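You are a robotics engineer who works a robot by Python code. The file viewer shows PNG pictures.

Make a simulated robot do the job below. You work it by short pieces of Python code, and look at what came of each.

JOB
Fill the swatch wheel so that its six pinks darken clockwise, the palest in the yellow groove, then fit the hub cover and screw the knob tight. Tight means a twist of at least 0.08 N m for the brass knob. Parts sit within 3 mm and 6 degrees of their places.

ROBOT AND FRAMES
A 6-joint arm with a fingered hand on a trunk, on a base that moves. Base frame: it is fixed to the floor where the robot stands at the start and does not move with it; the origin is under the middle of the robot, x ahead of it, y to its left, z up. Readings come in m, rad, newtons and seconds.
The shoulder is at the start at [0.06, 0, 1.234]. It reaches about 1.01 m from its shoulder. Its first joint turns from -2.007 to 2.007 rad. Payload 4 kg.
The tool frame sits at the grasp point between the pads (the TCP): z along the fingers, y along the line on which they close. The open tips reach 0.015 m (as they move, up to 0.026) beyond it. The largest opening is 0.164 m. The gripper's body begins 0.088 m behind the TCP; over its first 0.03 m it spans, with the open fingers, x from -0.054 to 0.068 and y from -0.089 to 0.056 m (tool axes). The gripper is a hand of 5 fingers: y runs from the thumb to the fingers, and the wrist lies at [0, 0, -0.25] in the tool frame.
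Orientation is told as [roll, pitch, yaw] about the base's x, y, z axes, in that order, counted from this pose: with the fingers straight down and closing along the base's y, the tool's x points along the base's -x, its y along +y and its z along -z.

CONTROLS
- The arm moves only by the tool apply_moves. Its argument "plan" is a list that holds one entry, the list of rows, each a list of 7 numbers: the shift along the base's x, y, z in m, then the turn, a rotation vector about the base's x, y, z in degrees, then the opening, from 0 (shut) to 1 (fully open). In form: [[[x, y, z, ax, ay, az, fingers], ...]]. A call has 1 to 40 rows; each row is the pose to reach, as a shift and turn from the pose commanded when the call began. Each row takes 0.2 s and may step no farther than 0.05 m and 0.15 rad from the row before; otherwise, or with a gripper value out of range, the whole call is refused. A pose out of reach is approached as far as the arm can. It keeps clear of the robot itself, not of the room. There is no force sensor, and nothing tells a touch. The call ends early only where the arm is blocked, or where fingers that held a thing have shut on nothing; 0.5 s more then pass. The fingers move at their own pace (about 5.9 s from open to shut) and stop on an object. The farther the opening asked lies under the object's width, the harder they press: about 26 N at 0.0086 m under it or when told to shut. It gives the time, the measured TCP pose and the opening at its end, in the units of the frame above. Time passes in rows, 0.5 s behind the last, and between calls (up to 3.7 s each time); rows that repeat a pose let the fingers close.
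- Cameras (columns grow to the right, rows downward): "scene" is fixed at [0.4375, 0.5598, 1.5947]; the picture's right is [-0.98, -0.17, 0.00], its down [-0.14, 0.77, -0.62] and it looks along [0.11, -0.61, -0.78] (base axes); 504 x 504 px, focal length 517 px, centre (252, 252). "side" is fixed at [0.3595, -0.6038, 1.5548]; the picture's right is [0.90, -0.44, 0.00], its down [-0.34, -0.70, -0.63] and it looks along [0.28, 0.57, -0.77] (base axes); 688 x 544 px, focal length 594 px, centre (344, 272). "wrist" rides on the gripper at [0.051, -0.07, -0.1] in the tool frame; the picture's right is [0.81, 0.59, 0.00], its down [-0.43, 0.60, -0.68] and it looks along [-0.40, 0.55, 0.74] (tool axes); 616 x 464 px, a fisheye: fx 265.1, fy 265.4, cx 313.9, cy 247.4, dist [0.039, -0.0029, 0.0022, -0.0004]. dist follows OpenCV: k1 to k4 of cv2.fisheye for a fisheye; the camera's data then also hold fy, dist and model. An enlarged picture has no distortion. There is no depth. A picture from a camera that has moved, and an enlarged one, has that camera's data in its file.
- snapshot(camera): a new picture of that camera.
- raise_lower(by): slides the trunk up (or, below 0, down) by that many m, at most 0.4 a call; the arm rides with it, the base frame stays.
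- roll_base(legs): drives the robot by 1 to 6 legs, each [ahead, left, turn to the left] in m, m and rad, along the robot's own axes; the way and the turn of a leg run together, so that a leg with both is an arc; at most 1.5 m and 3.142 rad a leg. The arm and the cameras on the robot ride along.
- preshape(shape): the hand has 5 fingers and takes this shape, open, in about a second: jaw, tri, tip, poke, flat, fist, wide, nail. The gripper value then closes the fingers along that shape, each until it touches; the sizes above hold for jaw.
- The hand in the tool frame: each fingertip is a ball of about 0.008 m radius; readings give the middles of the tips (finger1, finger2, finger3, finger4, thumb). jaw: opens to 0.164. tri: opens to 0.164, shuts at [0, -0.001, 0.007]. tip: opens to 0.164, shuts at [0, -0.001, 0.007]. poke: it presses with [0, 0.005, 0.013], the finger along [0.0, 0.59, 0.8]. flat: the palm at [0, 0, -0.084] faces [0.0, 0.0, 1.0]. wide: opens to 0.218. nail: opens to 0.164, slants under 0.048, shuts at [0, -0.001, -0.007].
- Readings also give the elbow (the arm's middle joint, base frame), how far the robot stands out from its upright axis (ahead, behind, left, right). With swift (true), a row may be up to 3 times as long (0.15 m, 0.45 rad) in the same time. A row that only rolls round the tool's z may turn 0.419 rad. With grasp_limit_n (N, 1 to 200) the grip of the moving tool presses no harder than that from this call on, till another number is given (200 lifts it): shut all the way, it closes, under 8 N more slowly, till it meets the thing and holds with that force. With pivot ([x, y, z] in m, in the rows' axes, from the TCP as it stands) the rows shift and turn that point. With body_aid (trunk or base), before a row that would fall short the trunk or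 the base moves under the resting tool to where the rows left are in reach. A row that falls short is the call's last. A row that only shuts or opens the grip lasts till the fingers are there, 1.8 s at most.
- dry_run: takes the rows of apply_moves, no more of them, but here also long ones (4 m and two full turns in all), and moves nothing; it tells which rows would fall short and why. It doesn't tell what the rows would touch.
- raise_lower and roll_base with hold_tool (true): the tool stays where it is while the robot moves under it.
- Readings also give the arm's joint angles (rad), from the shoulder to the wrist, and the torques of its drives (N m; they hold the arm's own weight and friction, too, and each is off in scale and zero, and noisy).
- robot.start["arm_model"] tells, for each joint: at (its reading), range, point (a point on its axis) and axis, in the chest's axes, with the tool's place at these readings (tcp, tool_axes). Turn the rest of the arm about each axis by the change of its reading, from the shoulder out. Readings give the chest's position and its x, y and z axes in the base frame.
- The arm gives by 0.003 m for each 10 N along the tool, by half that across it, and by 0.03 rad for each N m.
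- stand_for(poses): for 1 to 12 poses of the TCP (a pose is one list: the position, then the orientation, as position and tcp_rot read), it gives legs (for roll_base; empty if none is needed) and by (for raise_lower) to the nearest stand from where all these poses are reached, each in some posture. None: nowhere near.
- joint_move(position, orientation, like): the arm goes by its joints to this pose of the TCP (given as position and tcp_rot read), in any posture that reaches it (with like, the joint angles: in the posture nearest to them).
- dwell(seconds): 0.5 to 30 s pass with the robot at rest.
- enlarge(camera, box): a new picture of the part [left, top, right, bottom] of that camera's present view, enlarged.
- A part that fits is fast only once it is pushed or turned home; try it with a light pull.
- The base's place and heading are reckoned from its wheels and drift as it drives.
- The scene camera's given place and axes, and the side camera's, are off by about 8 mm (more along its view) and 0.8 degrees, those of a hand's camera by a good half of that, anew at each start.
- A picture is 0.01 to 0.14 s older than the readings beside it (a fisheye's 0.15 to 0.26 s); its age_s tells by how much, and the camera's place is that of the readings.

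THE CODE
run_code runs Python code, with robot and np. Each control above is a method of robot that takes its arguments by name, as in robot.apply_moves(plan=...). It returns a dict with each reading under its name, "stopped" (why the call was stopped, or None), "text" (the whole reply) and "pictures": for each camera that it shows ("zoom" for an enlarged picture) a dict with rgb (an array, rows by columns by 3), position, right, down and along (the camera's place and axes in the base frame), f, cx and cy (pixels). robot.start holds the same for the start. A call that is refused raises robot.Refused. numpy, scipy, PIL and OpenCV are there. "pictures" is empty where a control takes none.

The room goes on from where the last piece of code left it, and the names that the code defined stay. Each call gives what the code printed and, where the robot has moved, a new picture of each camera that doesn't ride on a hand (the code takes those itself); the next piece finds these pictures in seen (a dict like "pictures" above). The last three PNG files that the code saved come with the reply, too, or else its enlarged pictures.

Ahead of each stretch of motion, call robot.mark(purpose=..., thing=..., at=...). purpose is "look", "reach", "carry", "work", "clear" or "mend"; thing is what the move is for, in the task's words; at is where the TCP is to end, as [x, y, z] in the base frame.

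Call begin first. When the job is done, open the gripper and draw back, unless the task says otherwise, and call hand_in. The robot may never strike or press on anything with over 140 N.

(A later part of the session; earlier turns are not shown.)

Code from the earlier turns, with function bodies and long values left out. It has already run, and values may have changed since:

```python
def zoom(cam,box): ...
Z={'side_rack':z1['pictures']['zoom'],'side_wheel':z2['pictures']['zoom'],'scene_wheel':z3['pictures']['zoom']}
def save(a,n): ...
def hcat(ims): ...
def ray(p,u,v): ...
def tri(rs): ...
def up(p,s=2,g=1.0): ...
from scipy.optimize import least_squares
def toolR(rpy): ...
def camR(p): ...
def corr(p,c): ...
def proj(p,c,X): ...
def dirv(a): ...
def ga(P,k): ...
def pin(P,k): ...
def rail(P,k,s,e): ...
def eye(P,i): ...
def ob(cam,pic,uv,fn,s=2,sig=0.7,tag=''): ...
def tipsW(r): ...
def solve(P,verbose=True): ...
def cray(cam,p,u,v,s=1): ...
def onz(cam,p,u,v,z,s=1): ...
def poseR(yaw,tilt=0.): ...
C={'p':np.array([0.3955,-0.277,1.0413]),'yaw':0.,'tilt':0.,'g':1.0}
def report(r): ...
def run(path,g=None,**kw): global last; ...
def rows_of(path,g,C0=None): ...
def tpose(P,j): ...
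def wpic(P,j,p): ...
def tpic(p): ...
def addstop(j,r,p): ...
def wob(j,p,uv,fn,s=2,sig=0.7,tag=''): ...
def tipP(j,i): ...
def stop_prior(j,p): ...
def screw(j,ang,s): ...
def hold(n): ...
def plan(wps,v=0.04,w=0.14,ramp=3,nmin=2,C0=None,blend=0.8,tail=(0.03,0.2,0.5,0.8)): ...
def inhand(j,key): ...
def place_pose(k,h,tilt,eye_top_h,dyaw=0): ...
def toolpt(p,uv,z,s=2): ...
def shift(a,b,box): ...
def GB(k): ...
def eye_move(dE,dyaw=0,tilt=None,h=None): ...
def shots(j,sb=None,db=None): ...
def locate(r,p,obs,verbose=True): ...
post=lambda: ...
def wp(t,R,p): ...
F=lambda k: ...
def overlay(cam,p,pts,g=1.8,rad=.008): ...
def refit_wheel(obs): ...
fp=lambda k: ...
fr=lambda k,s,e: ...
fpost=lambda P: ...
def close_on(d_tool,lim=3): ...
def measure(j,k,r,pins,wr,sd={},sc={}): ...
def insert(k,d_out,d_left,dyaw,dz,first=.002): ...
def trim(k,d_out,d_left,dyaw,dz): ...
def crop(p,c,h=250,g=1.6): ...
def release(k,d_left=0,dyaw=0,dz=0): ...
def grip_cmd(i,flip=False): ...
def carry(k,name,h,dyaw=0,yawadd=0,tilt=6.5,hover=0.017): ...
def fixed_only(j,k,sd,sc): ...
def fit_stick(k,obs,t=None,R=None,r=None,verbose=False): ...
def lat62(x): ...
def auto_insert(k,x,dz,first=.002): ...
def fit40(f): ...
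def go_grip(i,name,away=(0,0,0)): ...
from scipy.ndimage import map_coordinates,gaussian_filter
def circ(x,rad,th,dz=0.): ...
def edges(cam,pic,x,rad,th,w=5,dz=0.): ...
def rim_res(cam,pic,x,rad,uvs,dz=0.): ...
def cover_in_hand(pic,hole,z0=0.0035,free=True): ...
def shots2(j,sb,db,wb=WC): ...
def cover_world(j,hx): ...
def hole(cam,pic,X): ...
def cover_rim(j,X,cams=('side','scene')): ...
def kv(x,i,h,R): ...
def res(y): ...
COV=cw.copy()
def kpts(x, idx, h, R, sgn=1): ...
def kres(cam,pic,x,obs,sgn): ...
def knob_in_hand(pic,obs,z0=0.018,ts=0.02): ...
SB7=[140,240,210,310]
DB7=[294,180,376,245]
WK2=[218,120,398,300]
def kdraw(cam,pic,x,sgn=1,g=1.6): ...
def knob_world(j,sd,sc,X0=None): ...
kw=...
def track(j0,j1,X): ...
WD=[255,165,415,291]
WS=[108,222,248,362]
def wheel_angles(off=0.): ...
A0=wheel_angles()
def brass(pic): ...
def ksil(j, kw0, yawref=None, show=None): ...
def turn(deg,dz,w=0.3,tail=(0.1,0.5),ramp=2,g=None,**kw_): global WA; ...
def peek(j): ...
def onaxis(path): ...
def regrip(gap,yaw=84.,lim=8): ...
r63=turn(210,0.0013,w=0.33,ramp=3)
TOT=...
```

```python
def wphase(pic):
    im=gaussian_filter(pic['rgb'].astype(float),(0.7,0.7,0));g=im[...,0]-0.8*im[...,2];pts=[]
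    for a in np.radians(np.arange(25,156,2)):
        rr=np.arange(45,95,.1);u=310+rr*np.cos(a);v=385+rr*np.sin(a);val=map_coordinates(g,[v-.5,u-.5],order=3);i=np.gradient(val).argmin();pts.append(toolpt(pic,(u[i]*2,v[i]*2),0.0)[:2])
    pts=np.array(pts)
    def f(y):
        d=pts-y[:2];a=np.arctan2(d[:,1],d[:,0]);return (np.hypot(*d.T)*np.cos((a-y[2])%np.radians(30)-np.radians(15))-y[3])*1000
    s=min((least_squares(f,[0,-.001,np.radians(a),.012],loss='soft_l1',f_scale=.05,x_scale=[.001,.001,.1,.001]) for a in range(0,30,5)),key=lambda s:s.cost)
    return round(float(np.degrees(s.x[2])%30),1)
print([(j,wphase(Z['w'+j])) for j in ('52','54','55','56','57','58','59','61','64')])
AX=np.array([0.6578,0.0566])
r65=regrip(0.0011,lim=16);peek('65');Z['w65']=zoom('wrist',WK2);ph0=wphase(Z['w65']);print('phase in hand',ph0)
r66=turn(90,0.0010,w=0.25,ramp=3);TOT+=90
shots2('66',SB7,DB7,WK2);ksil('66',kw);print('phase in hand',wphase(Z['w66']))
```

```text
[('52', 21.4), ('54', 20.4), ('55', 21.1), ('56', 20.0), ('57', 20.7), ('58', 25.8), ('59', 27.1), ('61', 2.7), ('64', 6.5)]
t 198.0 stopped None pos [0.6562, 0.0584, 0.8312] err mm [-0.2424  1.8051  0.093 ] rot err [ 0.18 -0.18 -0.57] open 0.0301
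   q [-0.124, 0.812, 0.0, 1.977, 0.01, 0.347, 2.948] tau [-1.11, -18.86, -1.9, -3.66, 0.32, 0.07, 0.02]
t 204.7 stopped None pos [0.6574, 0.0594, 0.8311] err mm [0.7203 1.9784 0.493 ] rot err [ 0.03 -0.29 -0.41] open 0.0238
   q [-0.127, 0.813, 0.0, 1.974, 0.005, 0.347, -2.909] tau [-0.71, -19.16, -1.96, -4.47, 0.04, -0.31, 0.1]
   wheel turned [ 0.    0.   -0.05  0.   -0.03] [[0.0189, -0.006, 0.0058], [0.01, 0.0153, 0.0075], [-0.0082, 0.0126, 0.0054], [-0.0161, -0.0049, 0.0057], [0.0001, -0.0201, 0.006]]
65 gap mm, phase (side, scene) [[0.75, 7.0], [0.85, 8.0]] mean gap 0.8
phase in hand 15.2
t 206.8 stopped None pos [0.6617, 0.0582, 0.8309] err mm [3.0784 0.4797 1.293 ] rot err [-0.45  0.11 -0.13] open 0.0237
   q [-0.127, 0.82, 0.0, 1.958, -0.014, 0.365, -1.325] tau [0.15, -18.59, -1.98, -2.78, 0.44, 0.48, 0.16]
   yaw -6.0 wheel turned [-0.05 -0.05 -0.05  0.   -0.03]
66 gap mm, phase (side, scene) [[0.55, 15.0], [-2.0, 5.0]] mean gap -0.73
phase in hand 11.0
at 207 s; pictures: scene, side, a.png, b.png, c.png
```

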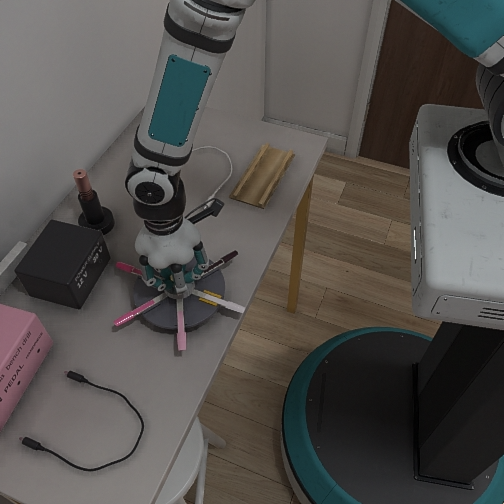

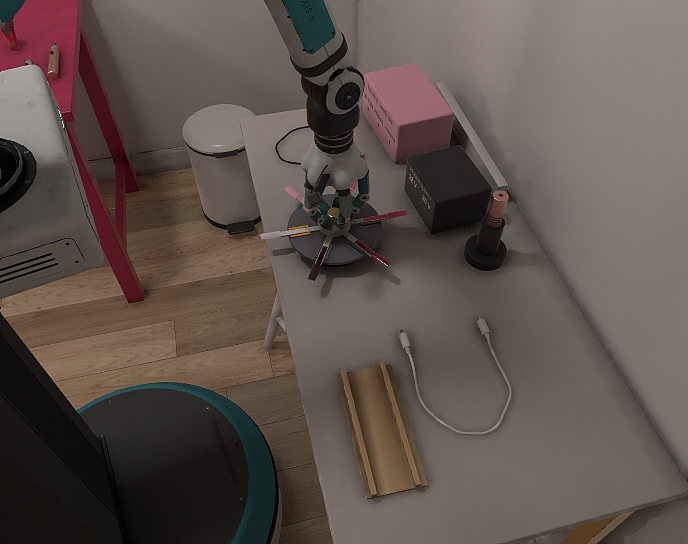

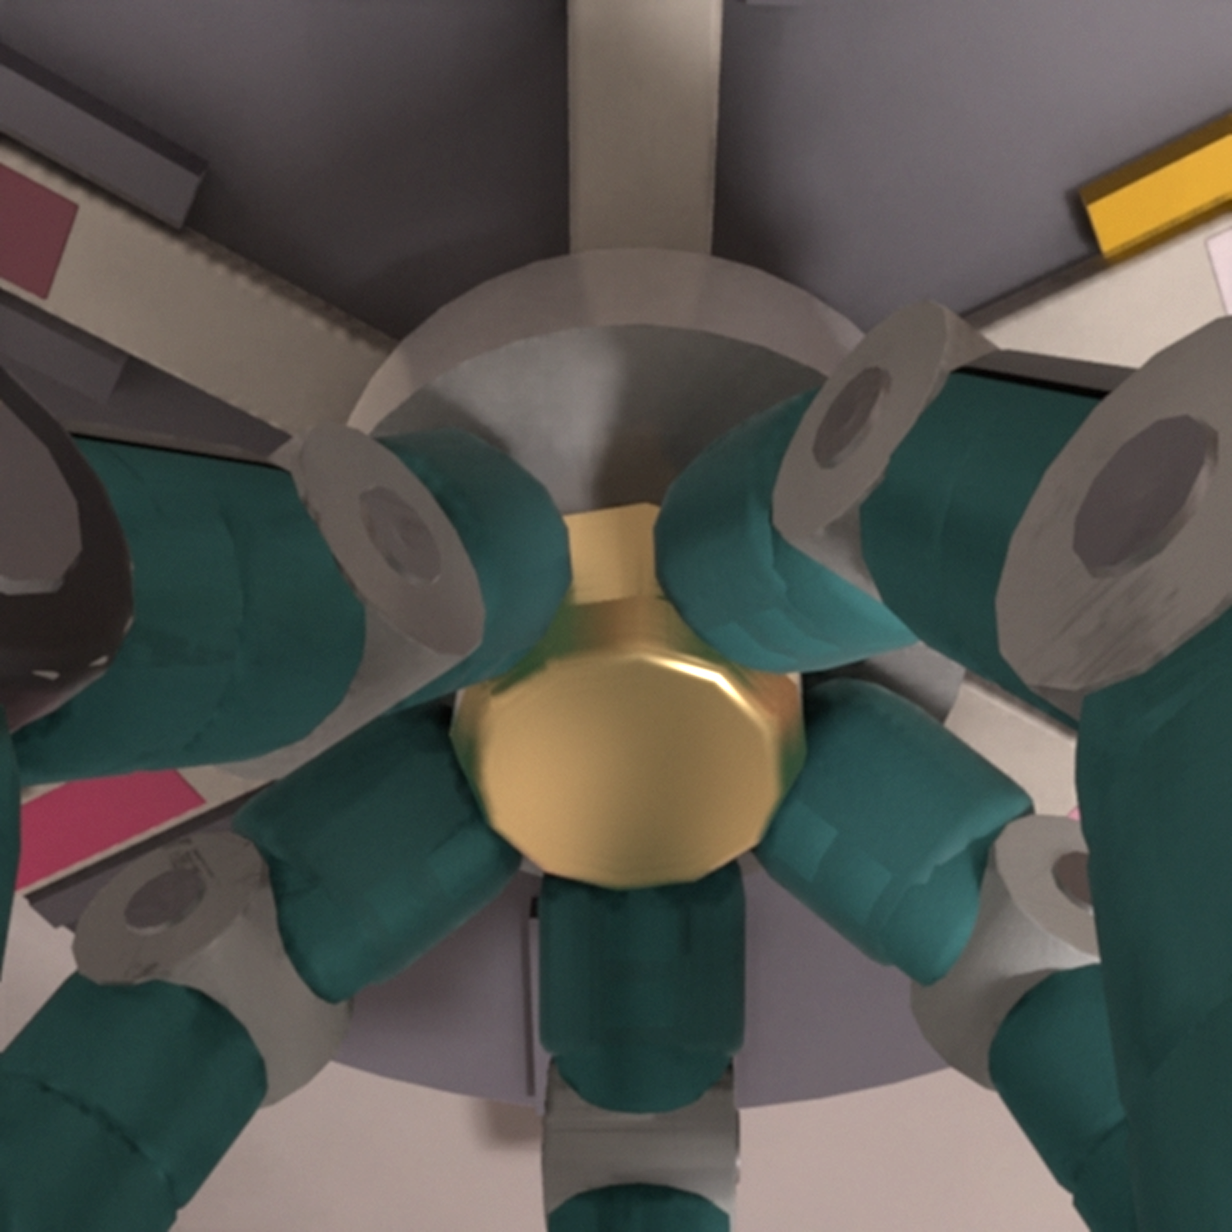

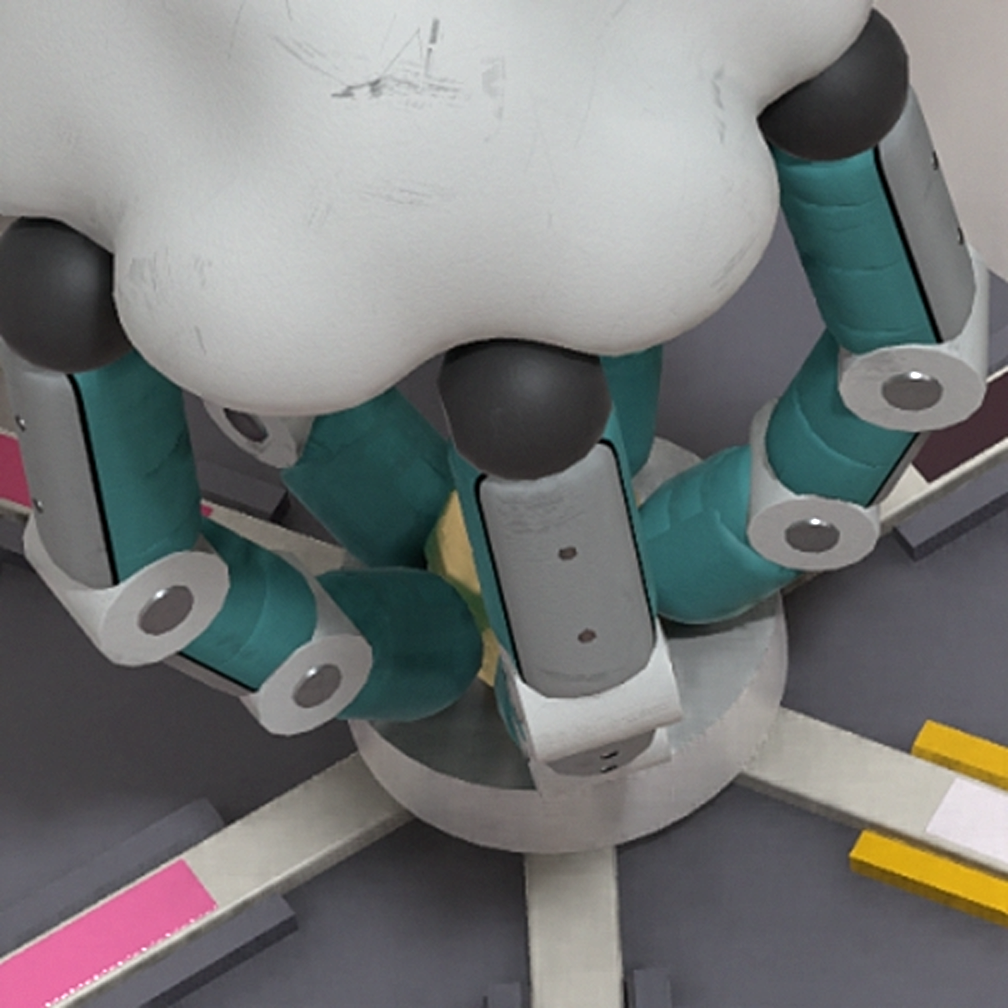

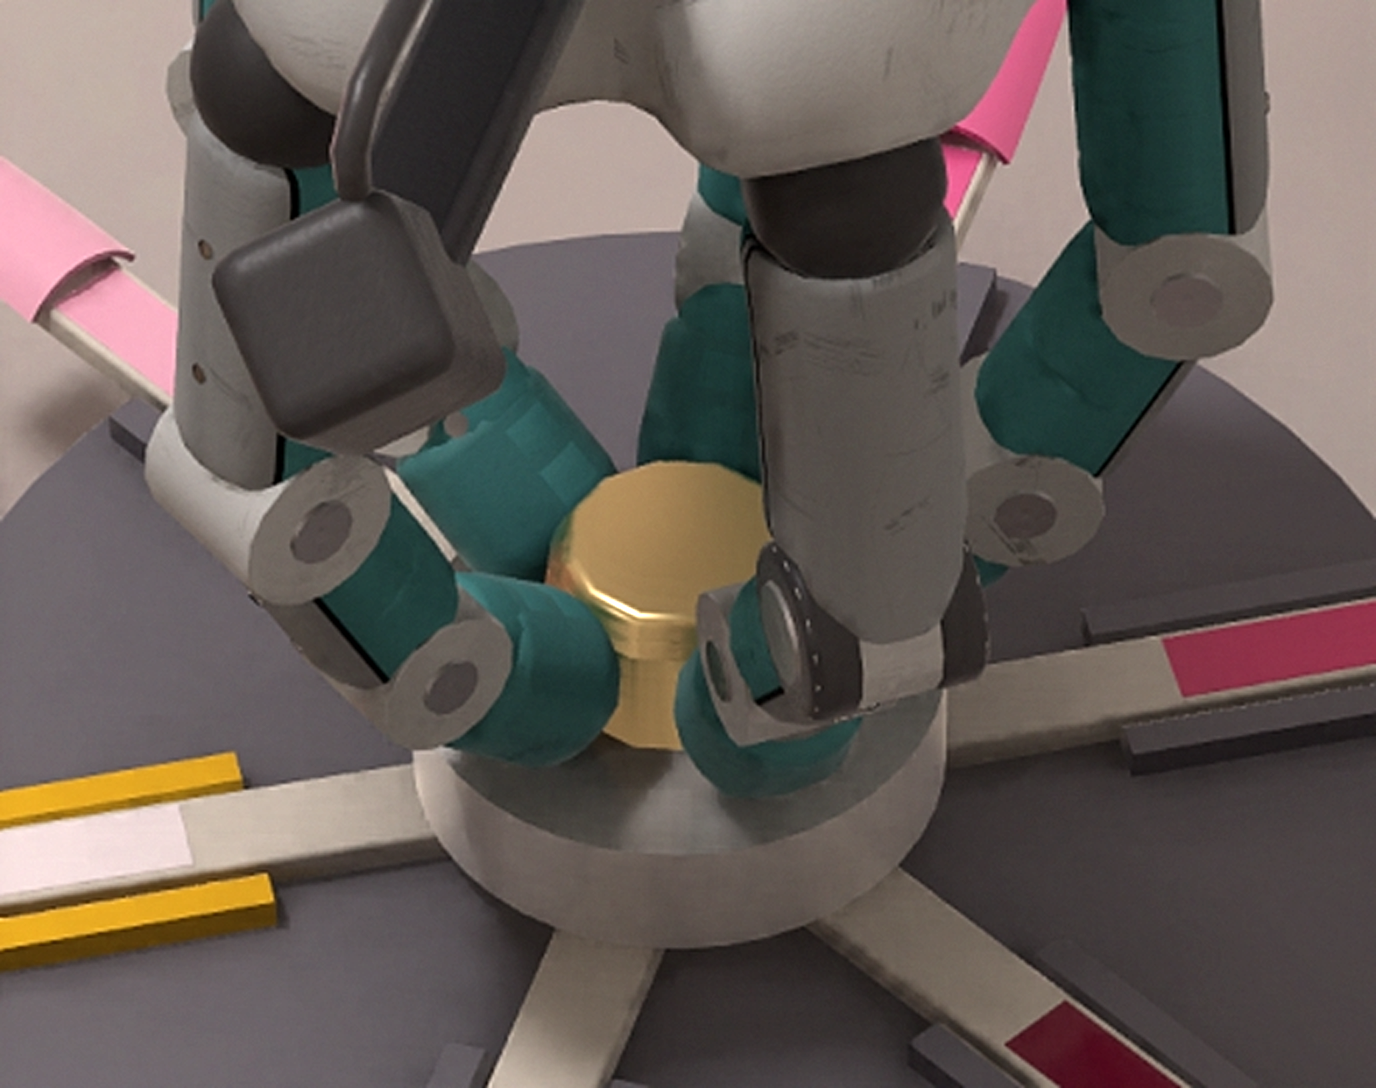

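```python
r67=turn(18,0.0003,w=0.08,ramp=2);TOT+=18
shots2('67',SB7,DB7,WK2);ksil('67',kw);print('phase in hand',wphase(Z['w67']),r67['fingertips'])
```

```text
t 208.5 stopped None pos [0.6616, 0.0579, 0.8308] err mm [2.6724 0.4885 1.493 ] rot err [-0.2  -0.03 -0.01] open 0.0237
   q [-0.126, 0.819, 0.0, 1.963, -0.009, 0.356, -1.021] tau [-0.43, -18.13, -1.88, -2.3, 0.6, 0.7, 0.33]
   yaw -24.0 wheel turned [ 0.   -0.05 -0.05  0.   -0.03]
67 gap mm, phase (side, scene) [[-1.65, 26.0], [0.55, 4.0]] mean gap -0.55
phase in hand 2.2 [[0.0192, -0.0078, 0.0059], [0.012, 0.0126, 0.0071], [-0.0081, 0.0139, 0.0055], [-0.0161, -0.0031, 0.0066], [0.0001, -0.0201, 0.006]]
at 208 s; pictures: scene, side, a.png, b.png, c.png
```

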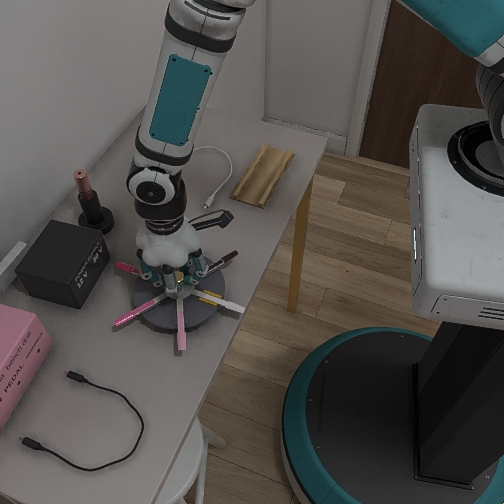

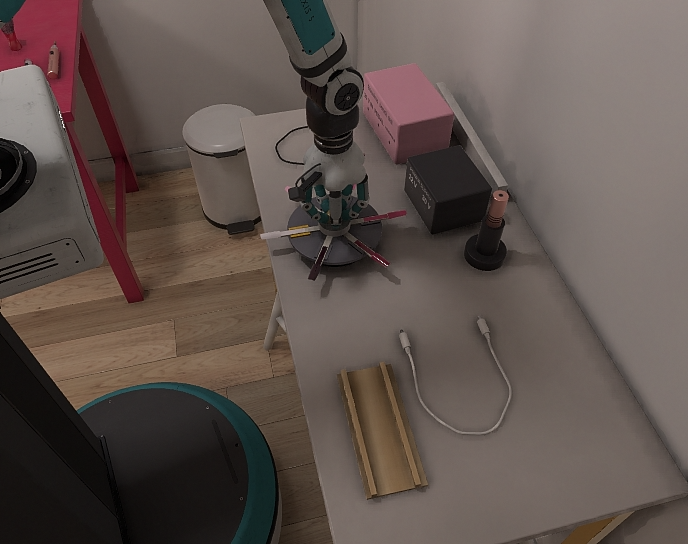

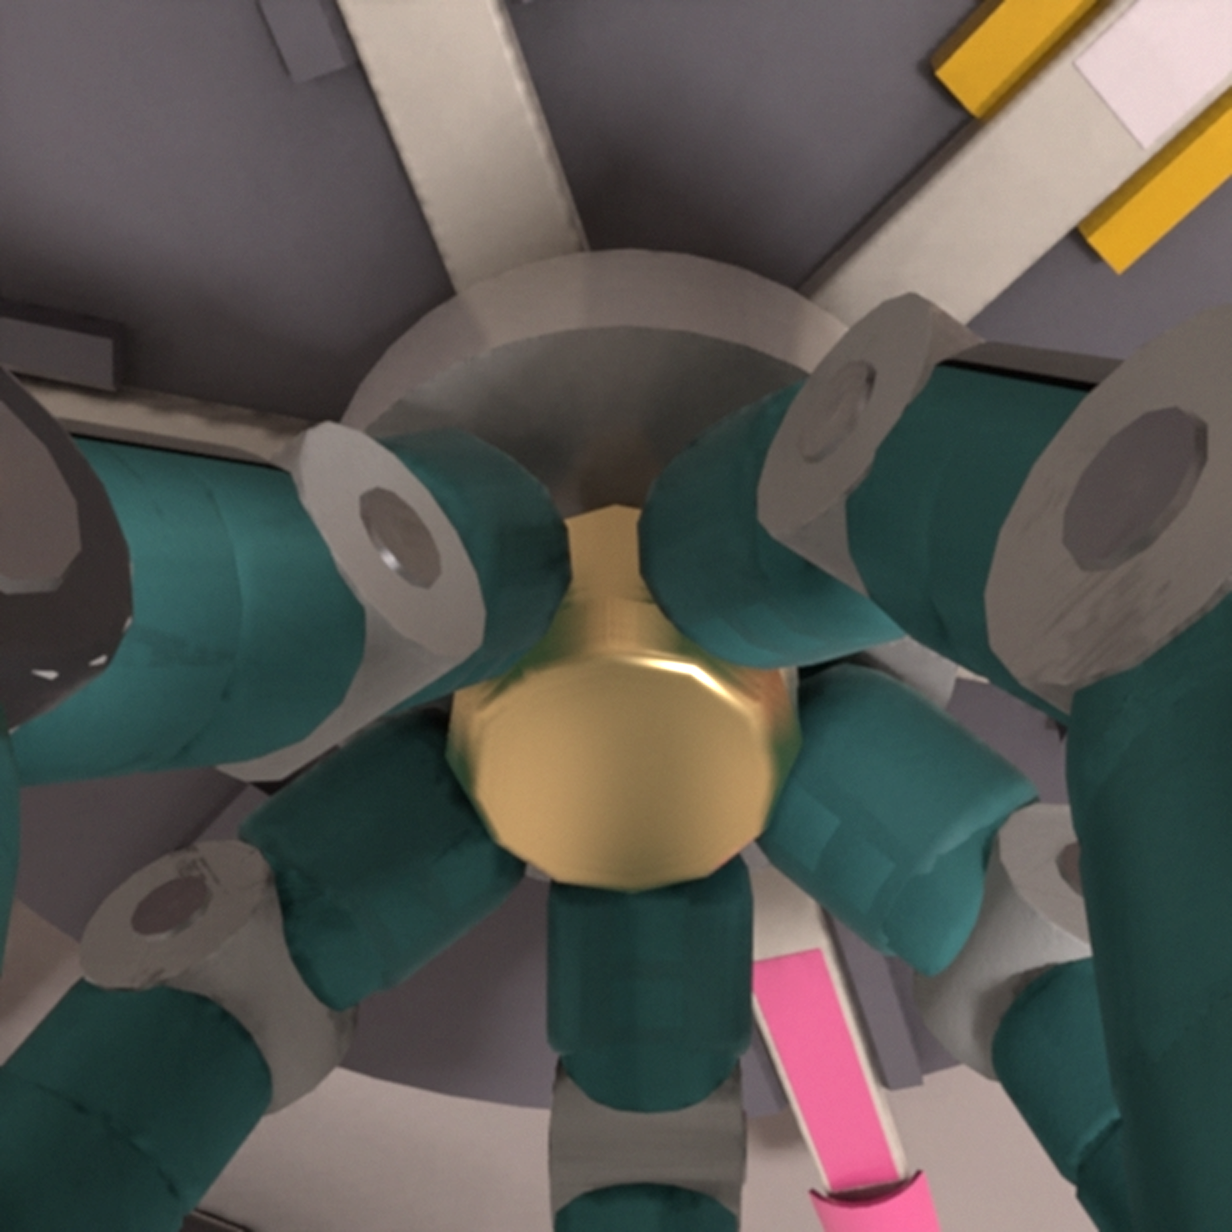

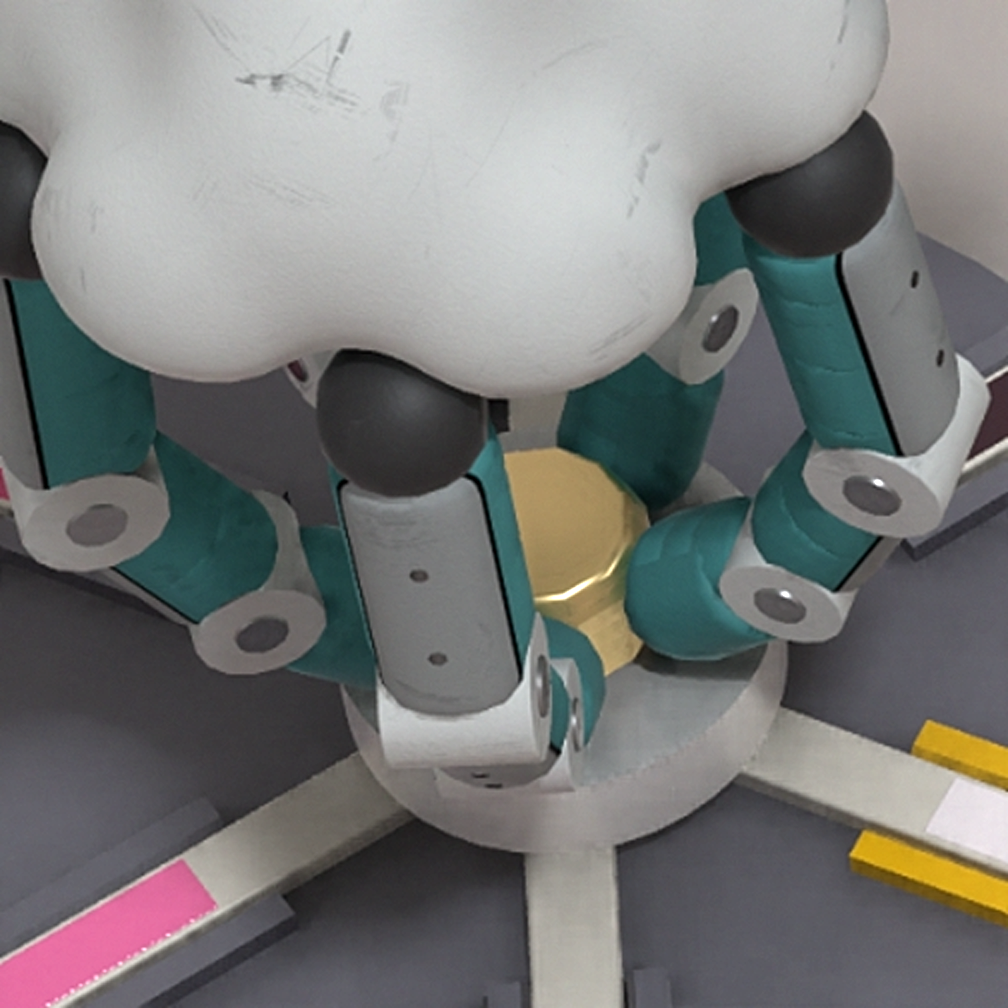

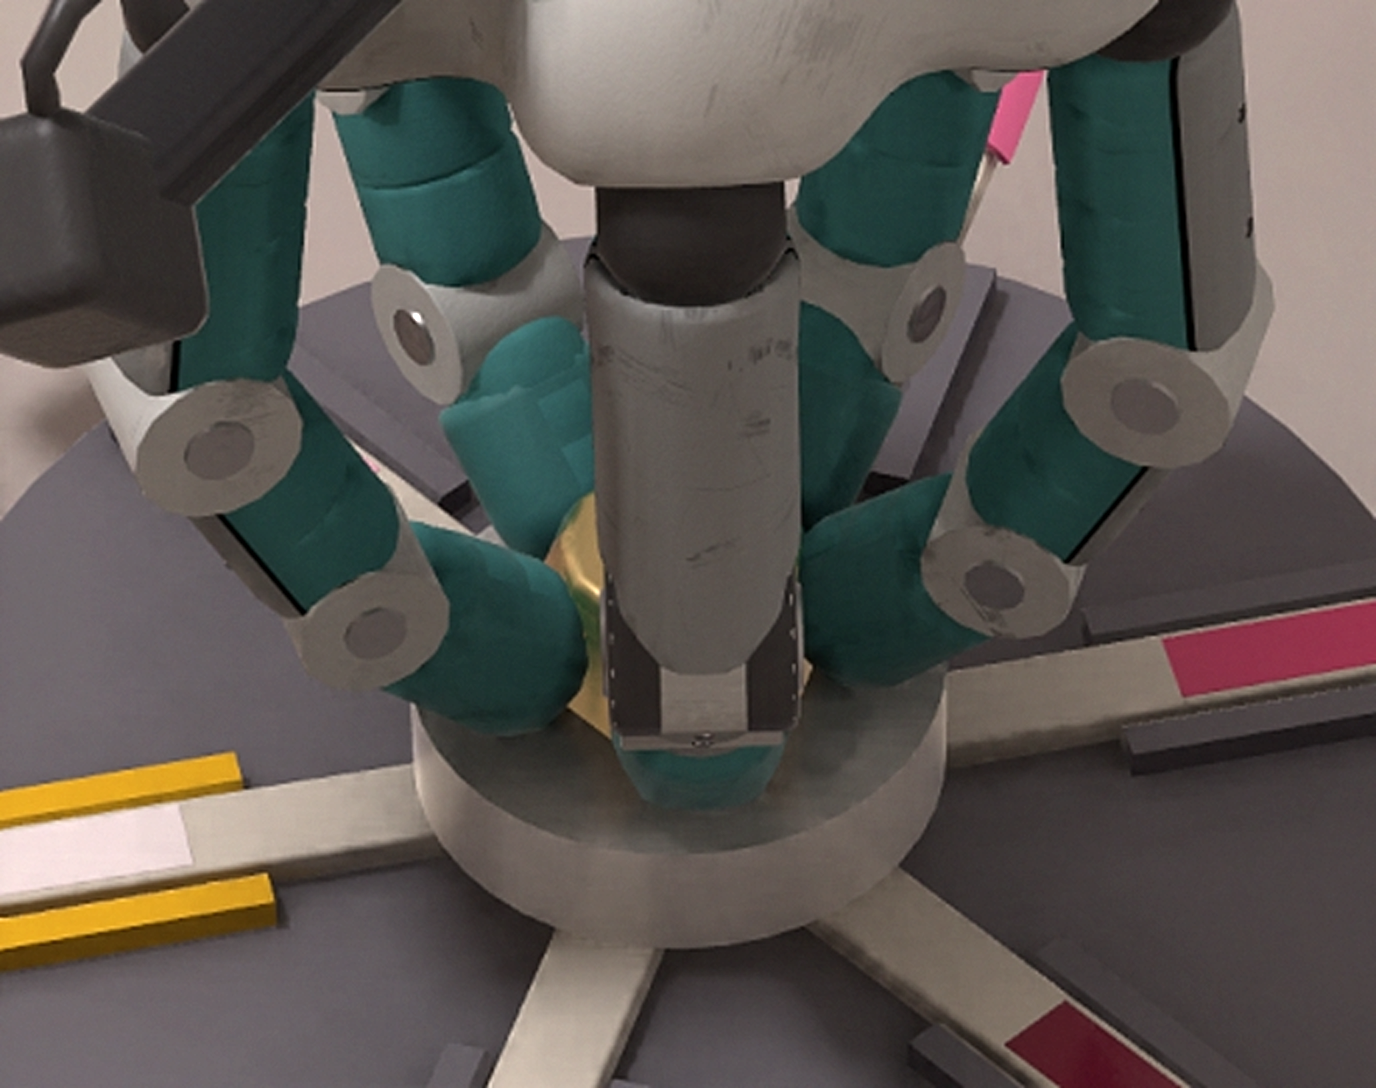

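```python
endp=np.array([0.60,0.02,0.97])
robot.mark(purpose='clear',thing='brass knob',at=[float(v) for v in endp])
q=np.r_[C['p']+[0.0005,0,0.001],C['yaw'],0]
r68=run(np.array([q,q]),[0.0,0.25])
shots2('68',SB7,DB7,WK2);ksil('68',kw);print('phase in hand',wphase(Z['w68']),(wheel_angles()-A0).round(2))
```

```text
t 210.1 stopped None pos [0.6612, 0.0583, 0.8309] err mm [1.7724 0.8885 0.593 ] rot err [-0.16  0.07 -0.35] open 0.0406
   q [-0.127, 0.819, 0.0, 1.962, -0.009, 0.36, -1.012] tau [0.04, -19.8, -1.93, -4.55, 0.1, 0.08, 0.06]
68 gap mm, phase (side, scene) [[4.75, 15.0], [0.65, 3.0]] mean gap 2.7
phase in hand 2.1 [ 0.    0.   -0.05  0.   -0.03]
at 210 s; pictures: scene, side, a.png, b.png, c.png
```

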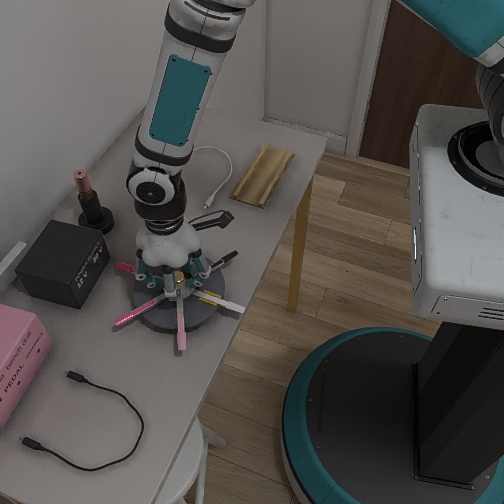

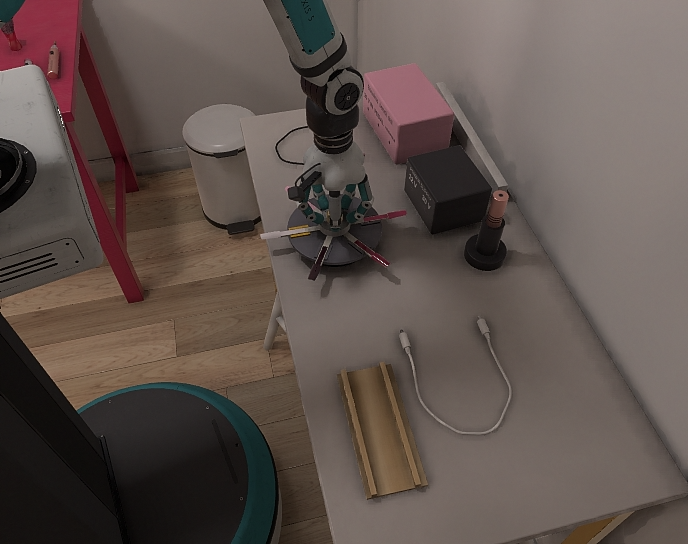

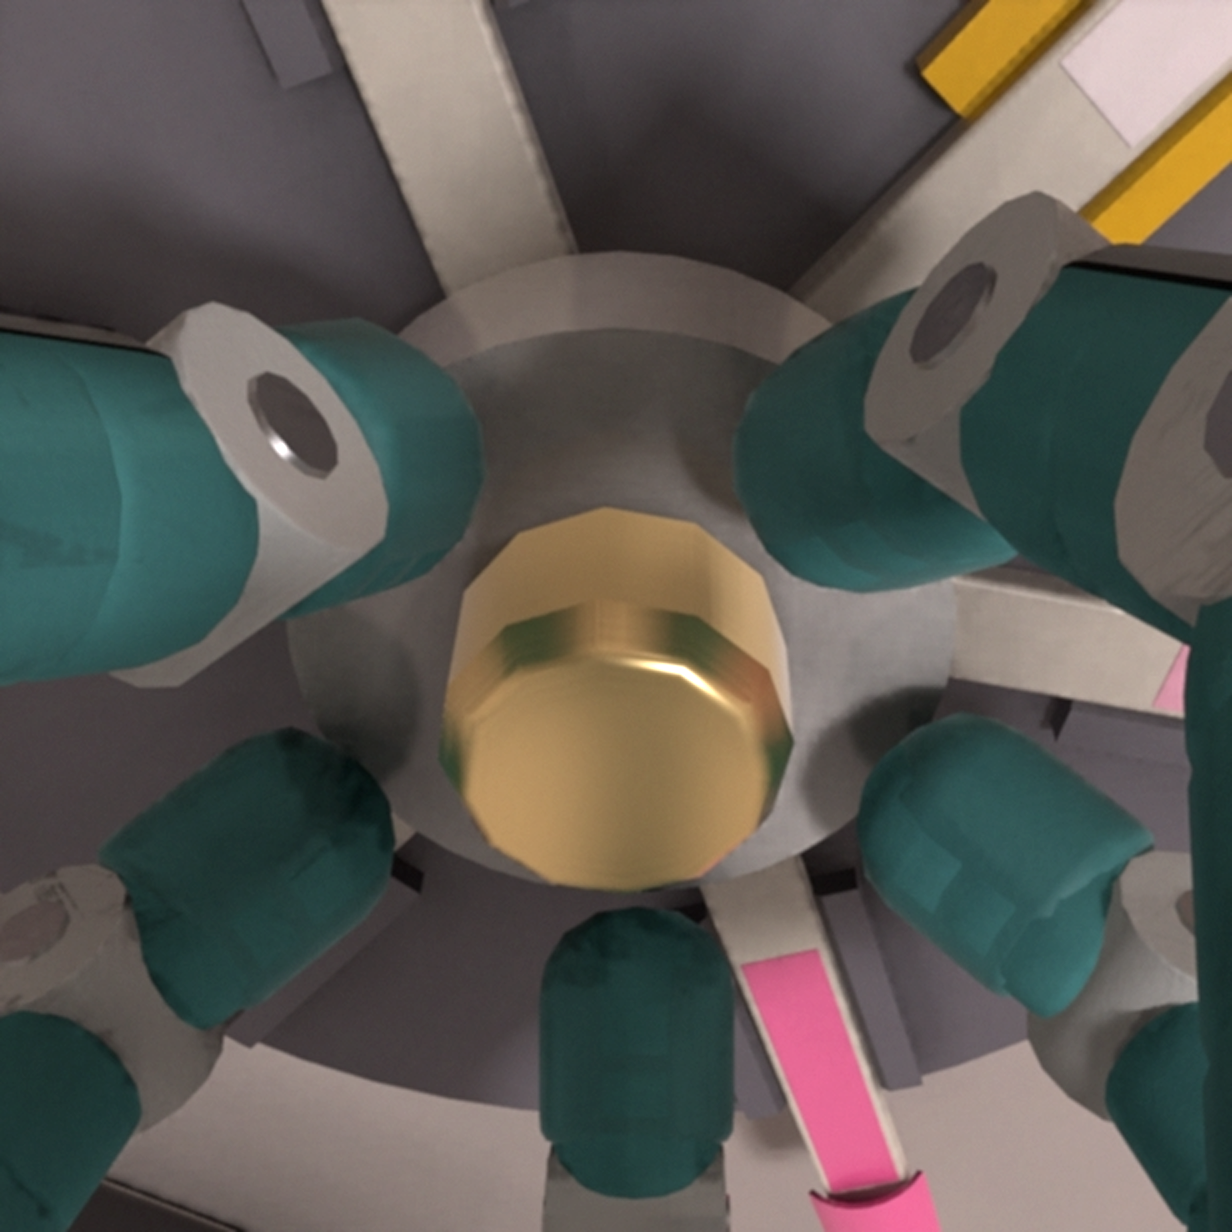

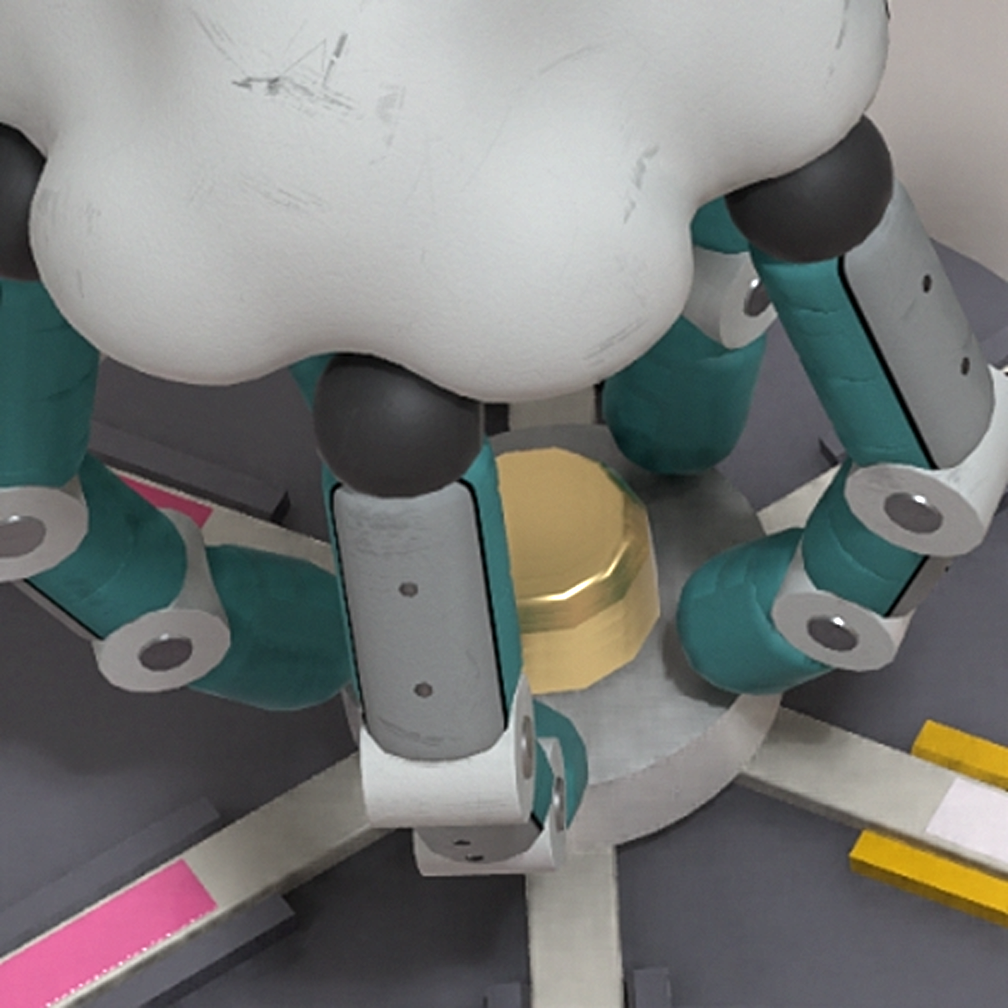

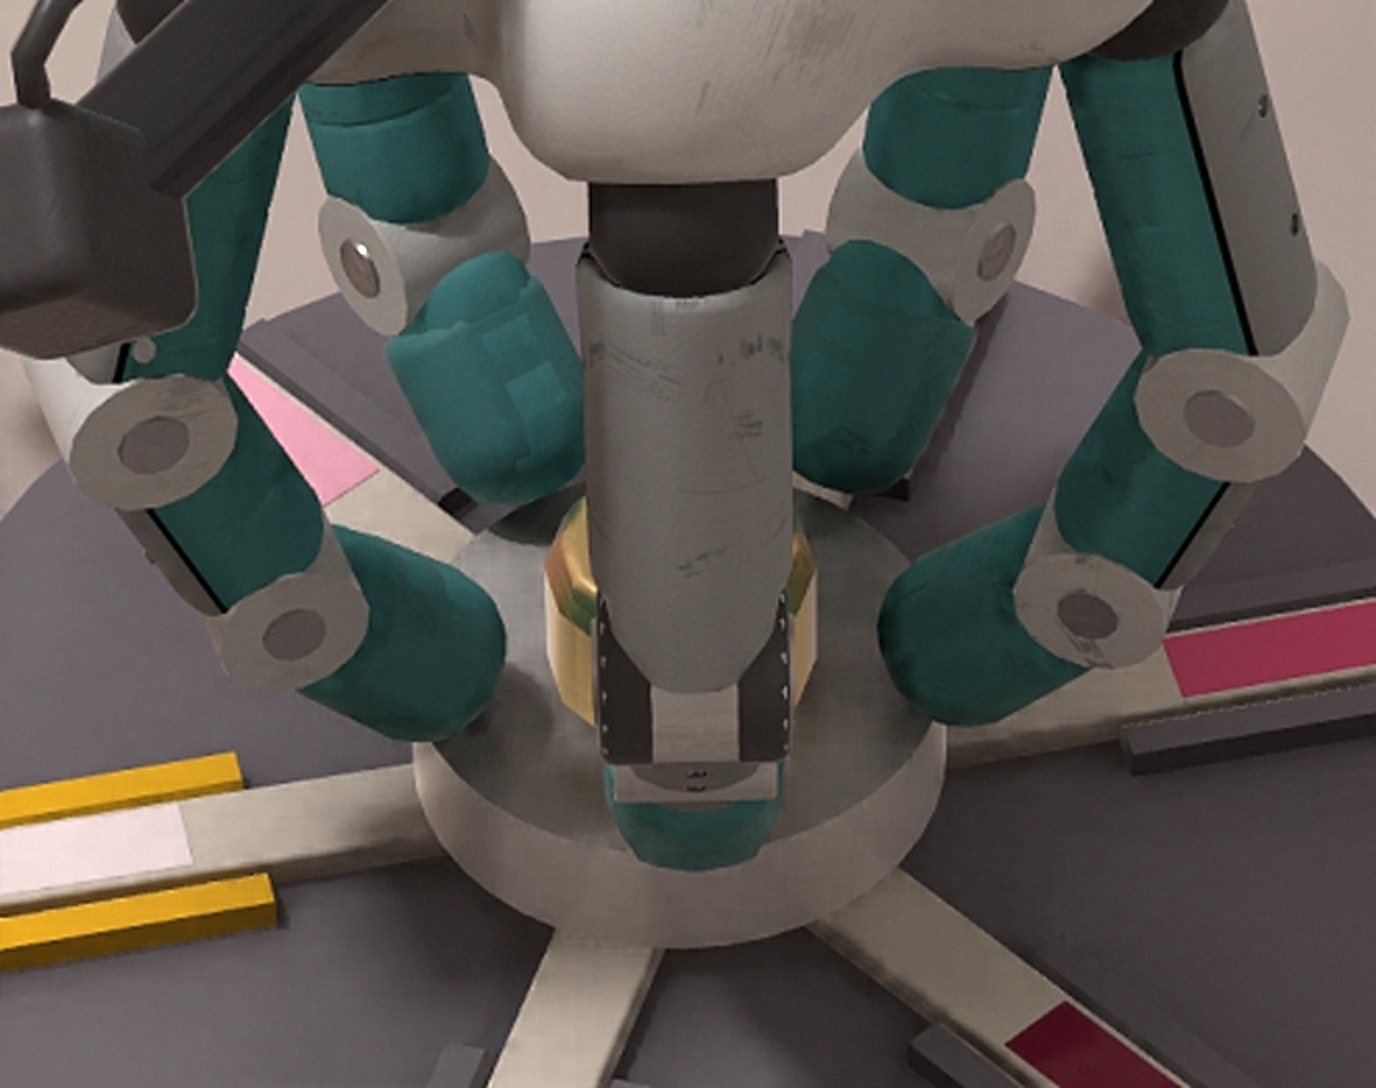

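```python
p0=C['p'].copy()
path=plan([(p0+[0,0,0.06],C['yaw'],0),(endp,C['yaw'],0)],v=0.025,ramp=3,tail=(0.2,0.6))
r69=run(path,np.r_[0.25,np.full(len(path)-1,0.55)])
Z['fs']=zoom('side',WD);Z['fc']=zoom('scene',WS);Z['fw']=zoom('wrist',[170,70,450,330])
save(up(Z['fs'],2,1.5),'a.png');save(up(Z['fc'],2,1.5),'b.png')
peek('69');print((wheel_angles()-A0).round(2));cover_rim('69',COV[:3])
a=robot.start['pictures']['side']['rgb'];b=robot.snapshot(camera='side')['pictures']['side']['rgb'];save(np.hstack([a,b]),'c.png')
```

```text
t 212.3 stopped None pos [0.6023, 0.022, 0.9687] err mm [ 2.3  2.  -1.3] rot err [-0.16  0.07 -0.35] open 0.0891
   q [-0.054, 0.367, 0.0, 2.244, -0.005, 0.529, -1.089] tau [-0.49, -14.09, -1.97, -5.95, -0.01, 0.15, 0.09]
69 gap mm, phase (side, scene) [[0.65, 4.0], [5.45, 20.0]] mean gap 3.05
[-0.05 -0.55  0.    0.   -0.03]
cover - post [ -0.348   -0.052  -12.5416] above face 17.781633749253455 tilt [-0.0342  0.131 ] inl 160
at 212 s; pictures: scene, side, a.png, b.png, c.png
```

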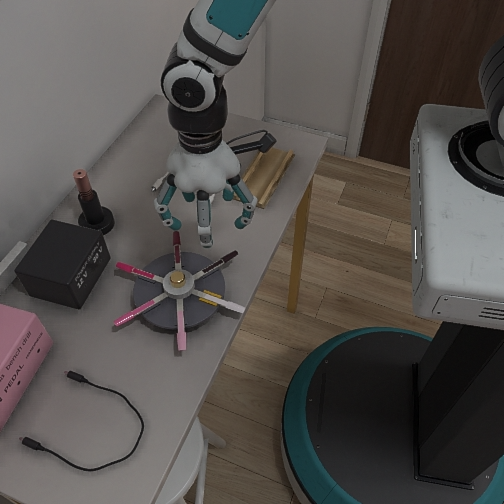

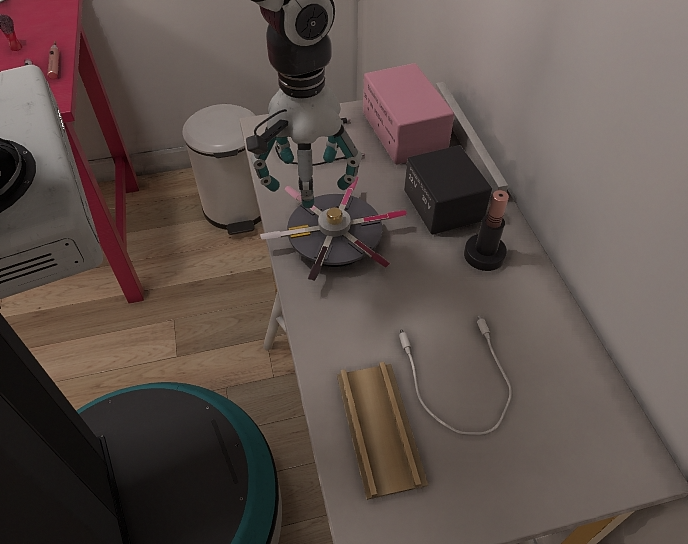

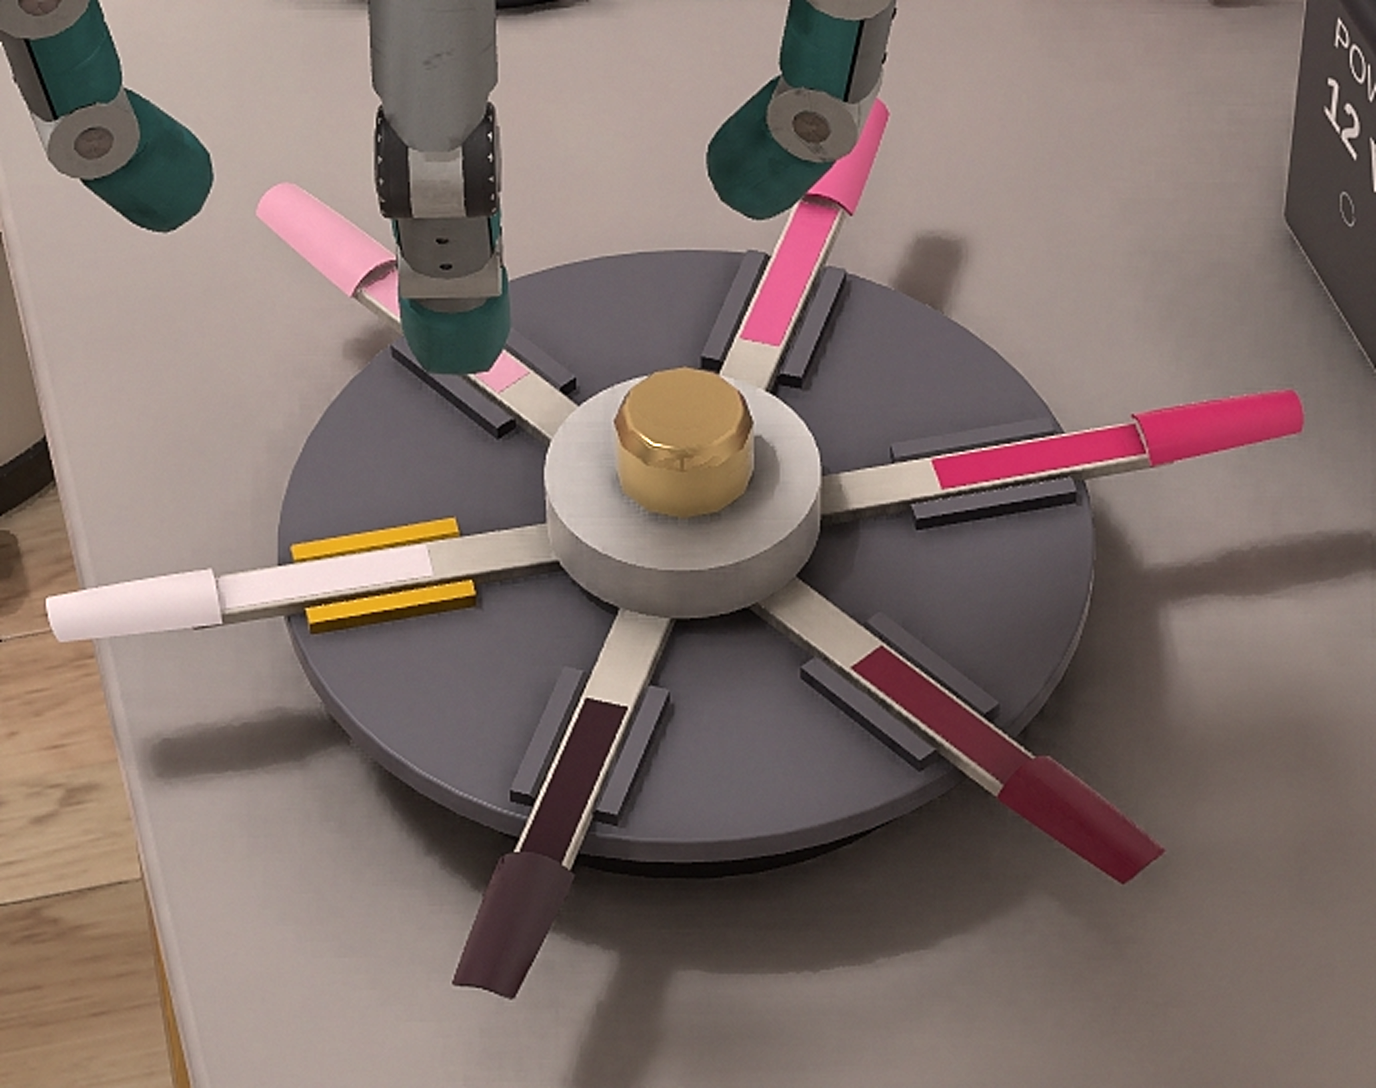

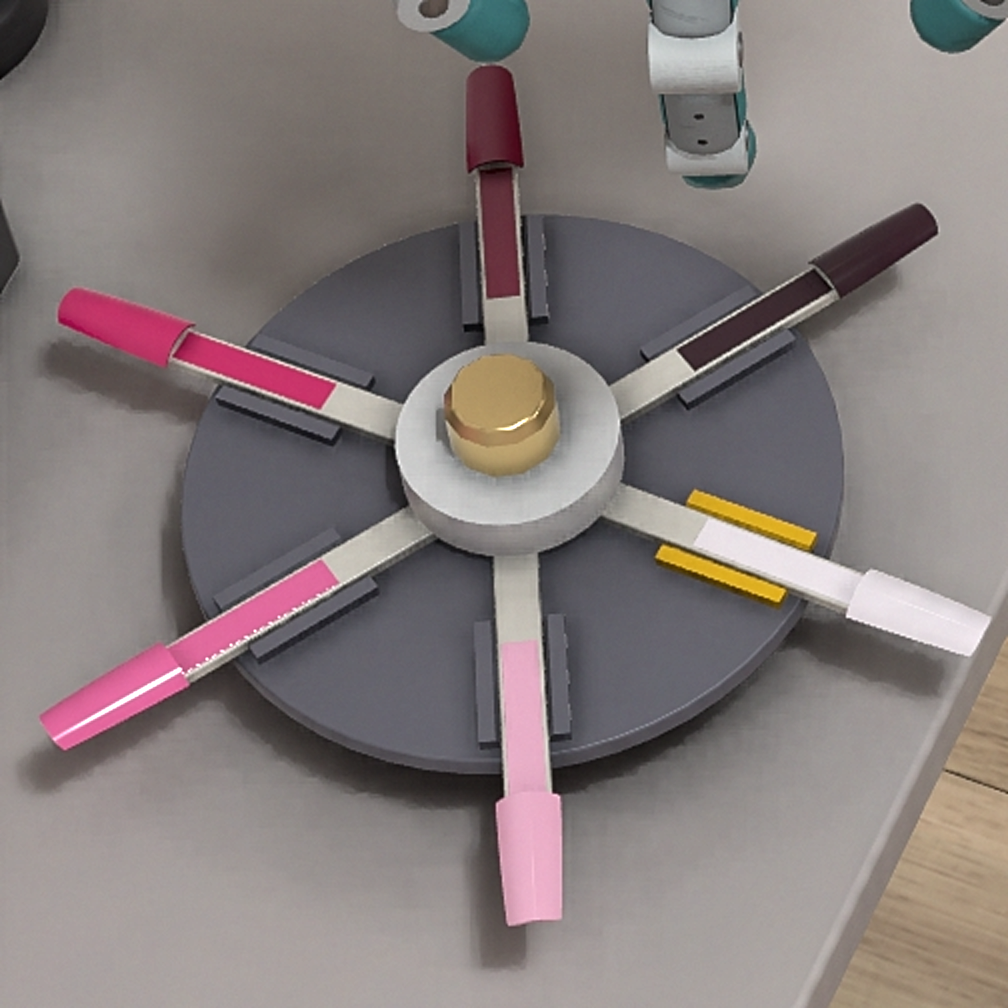

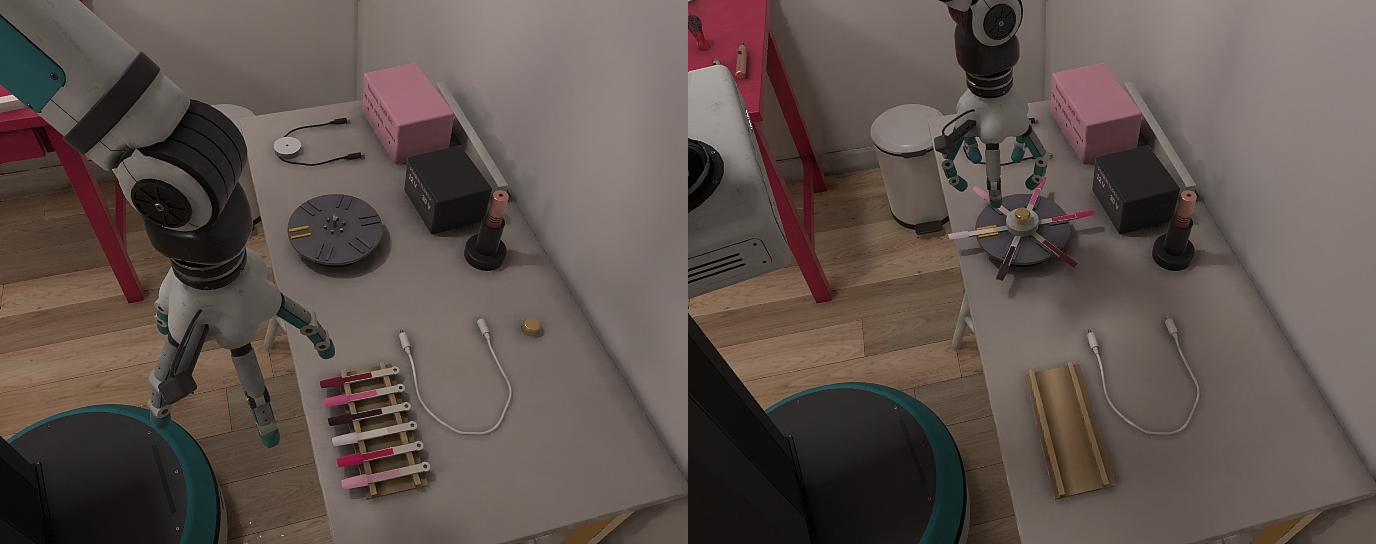

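Request:
hand_in()

```text
Handed in.
```

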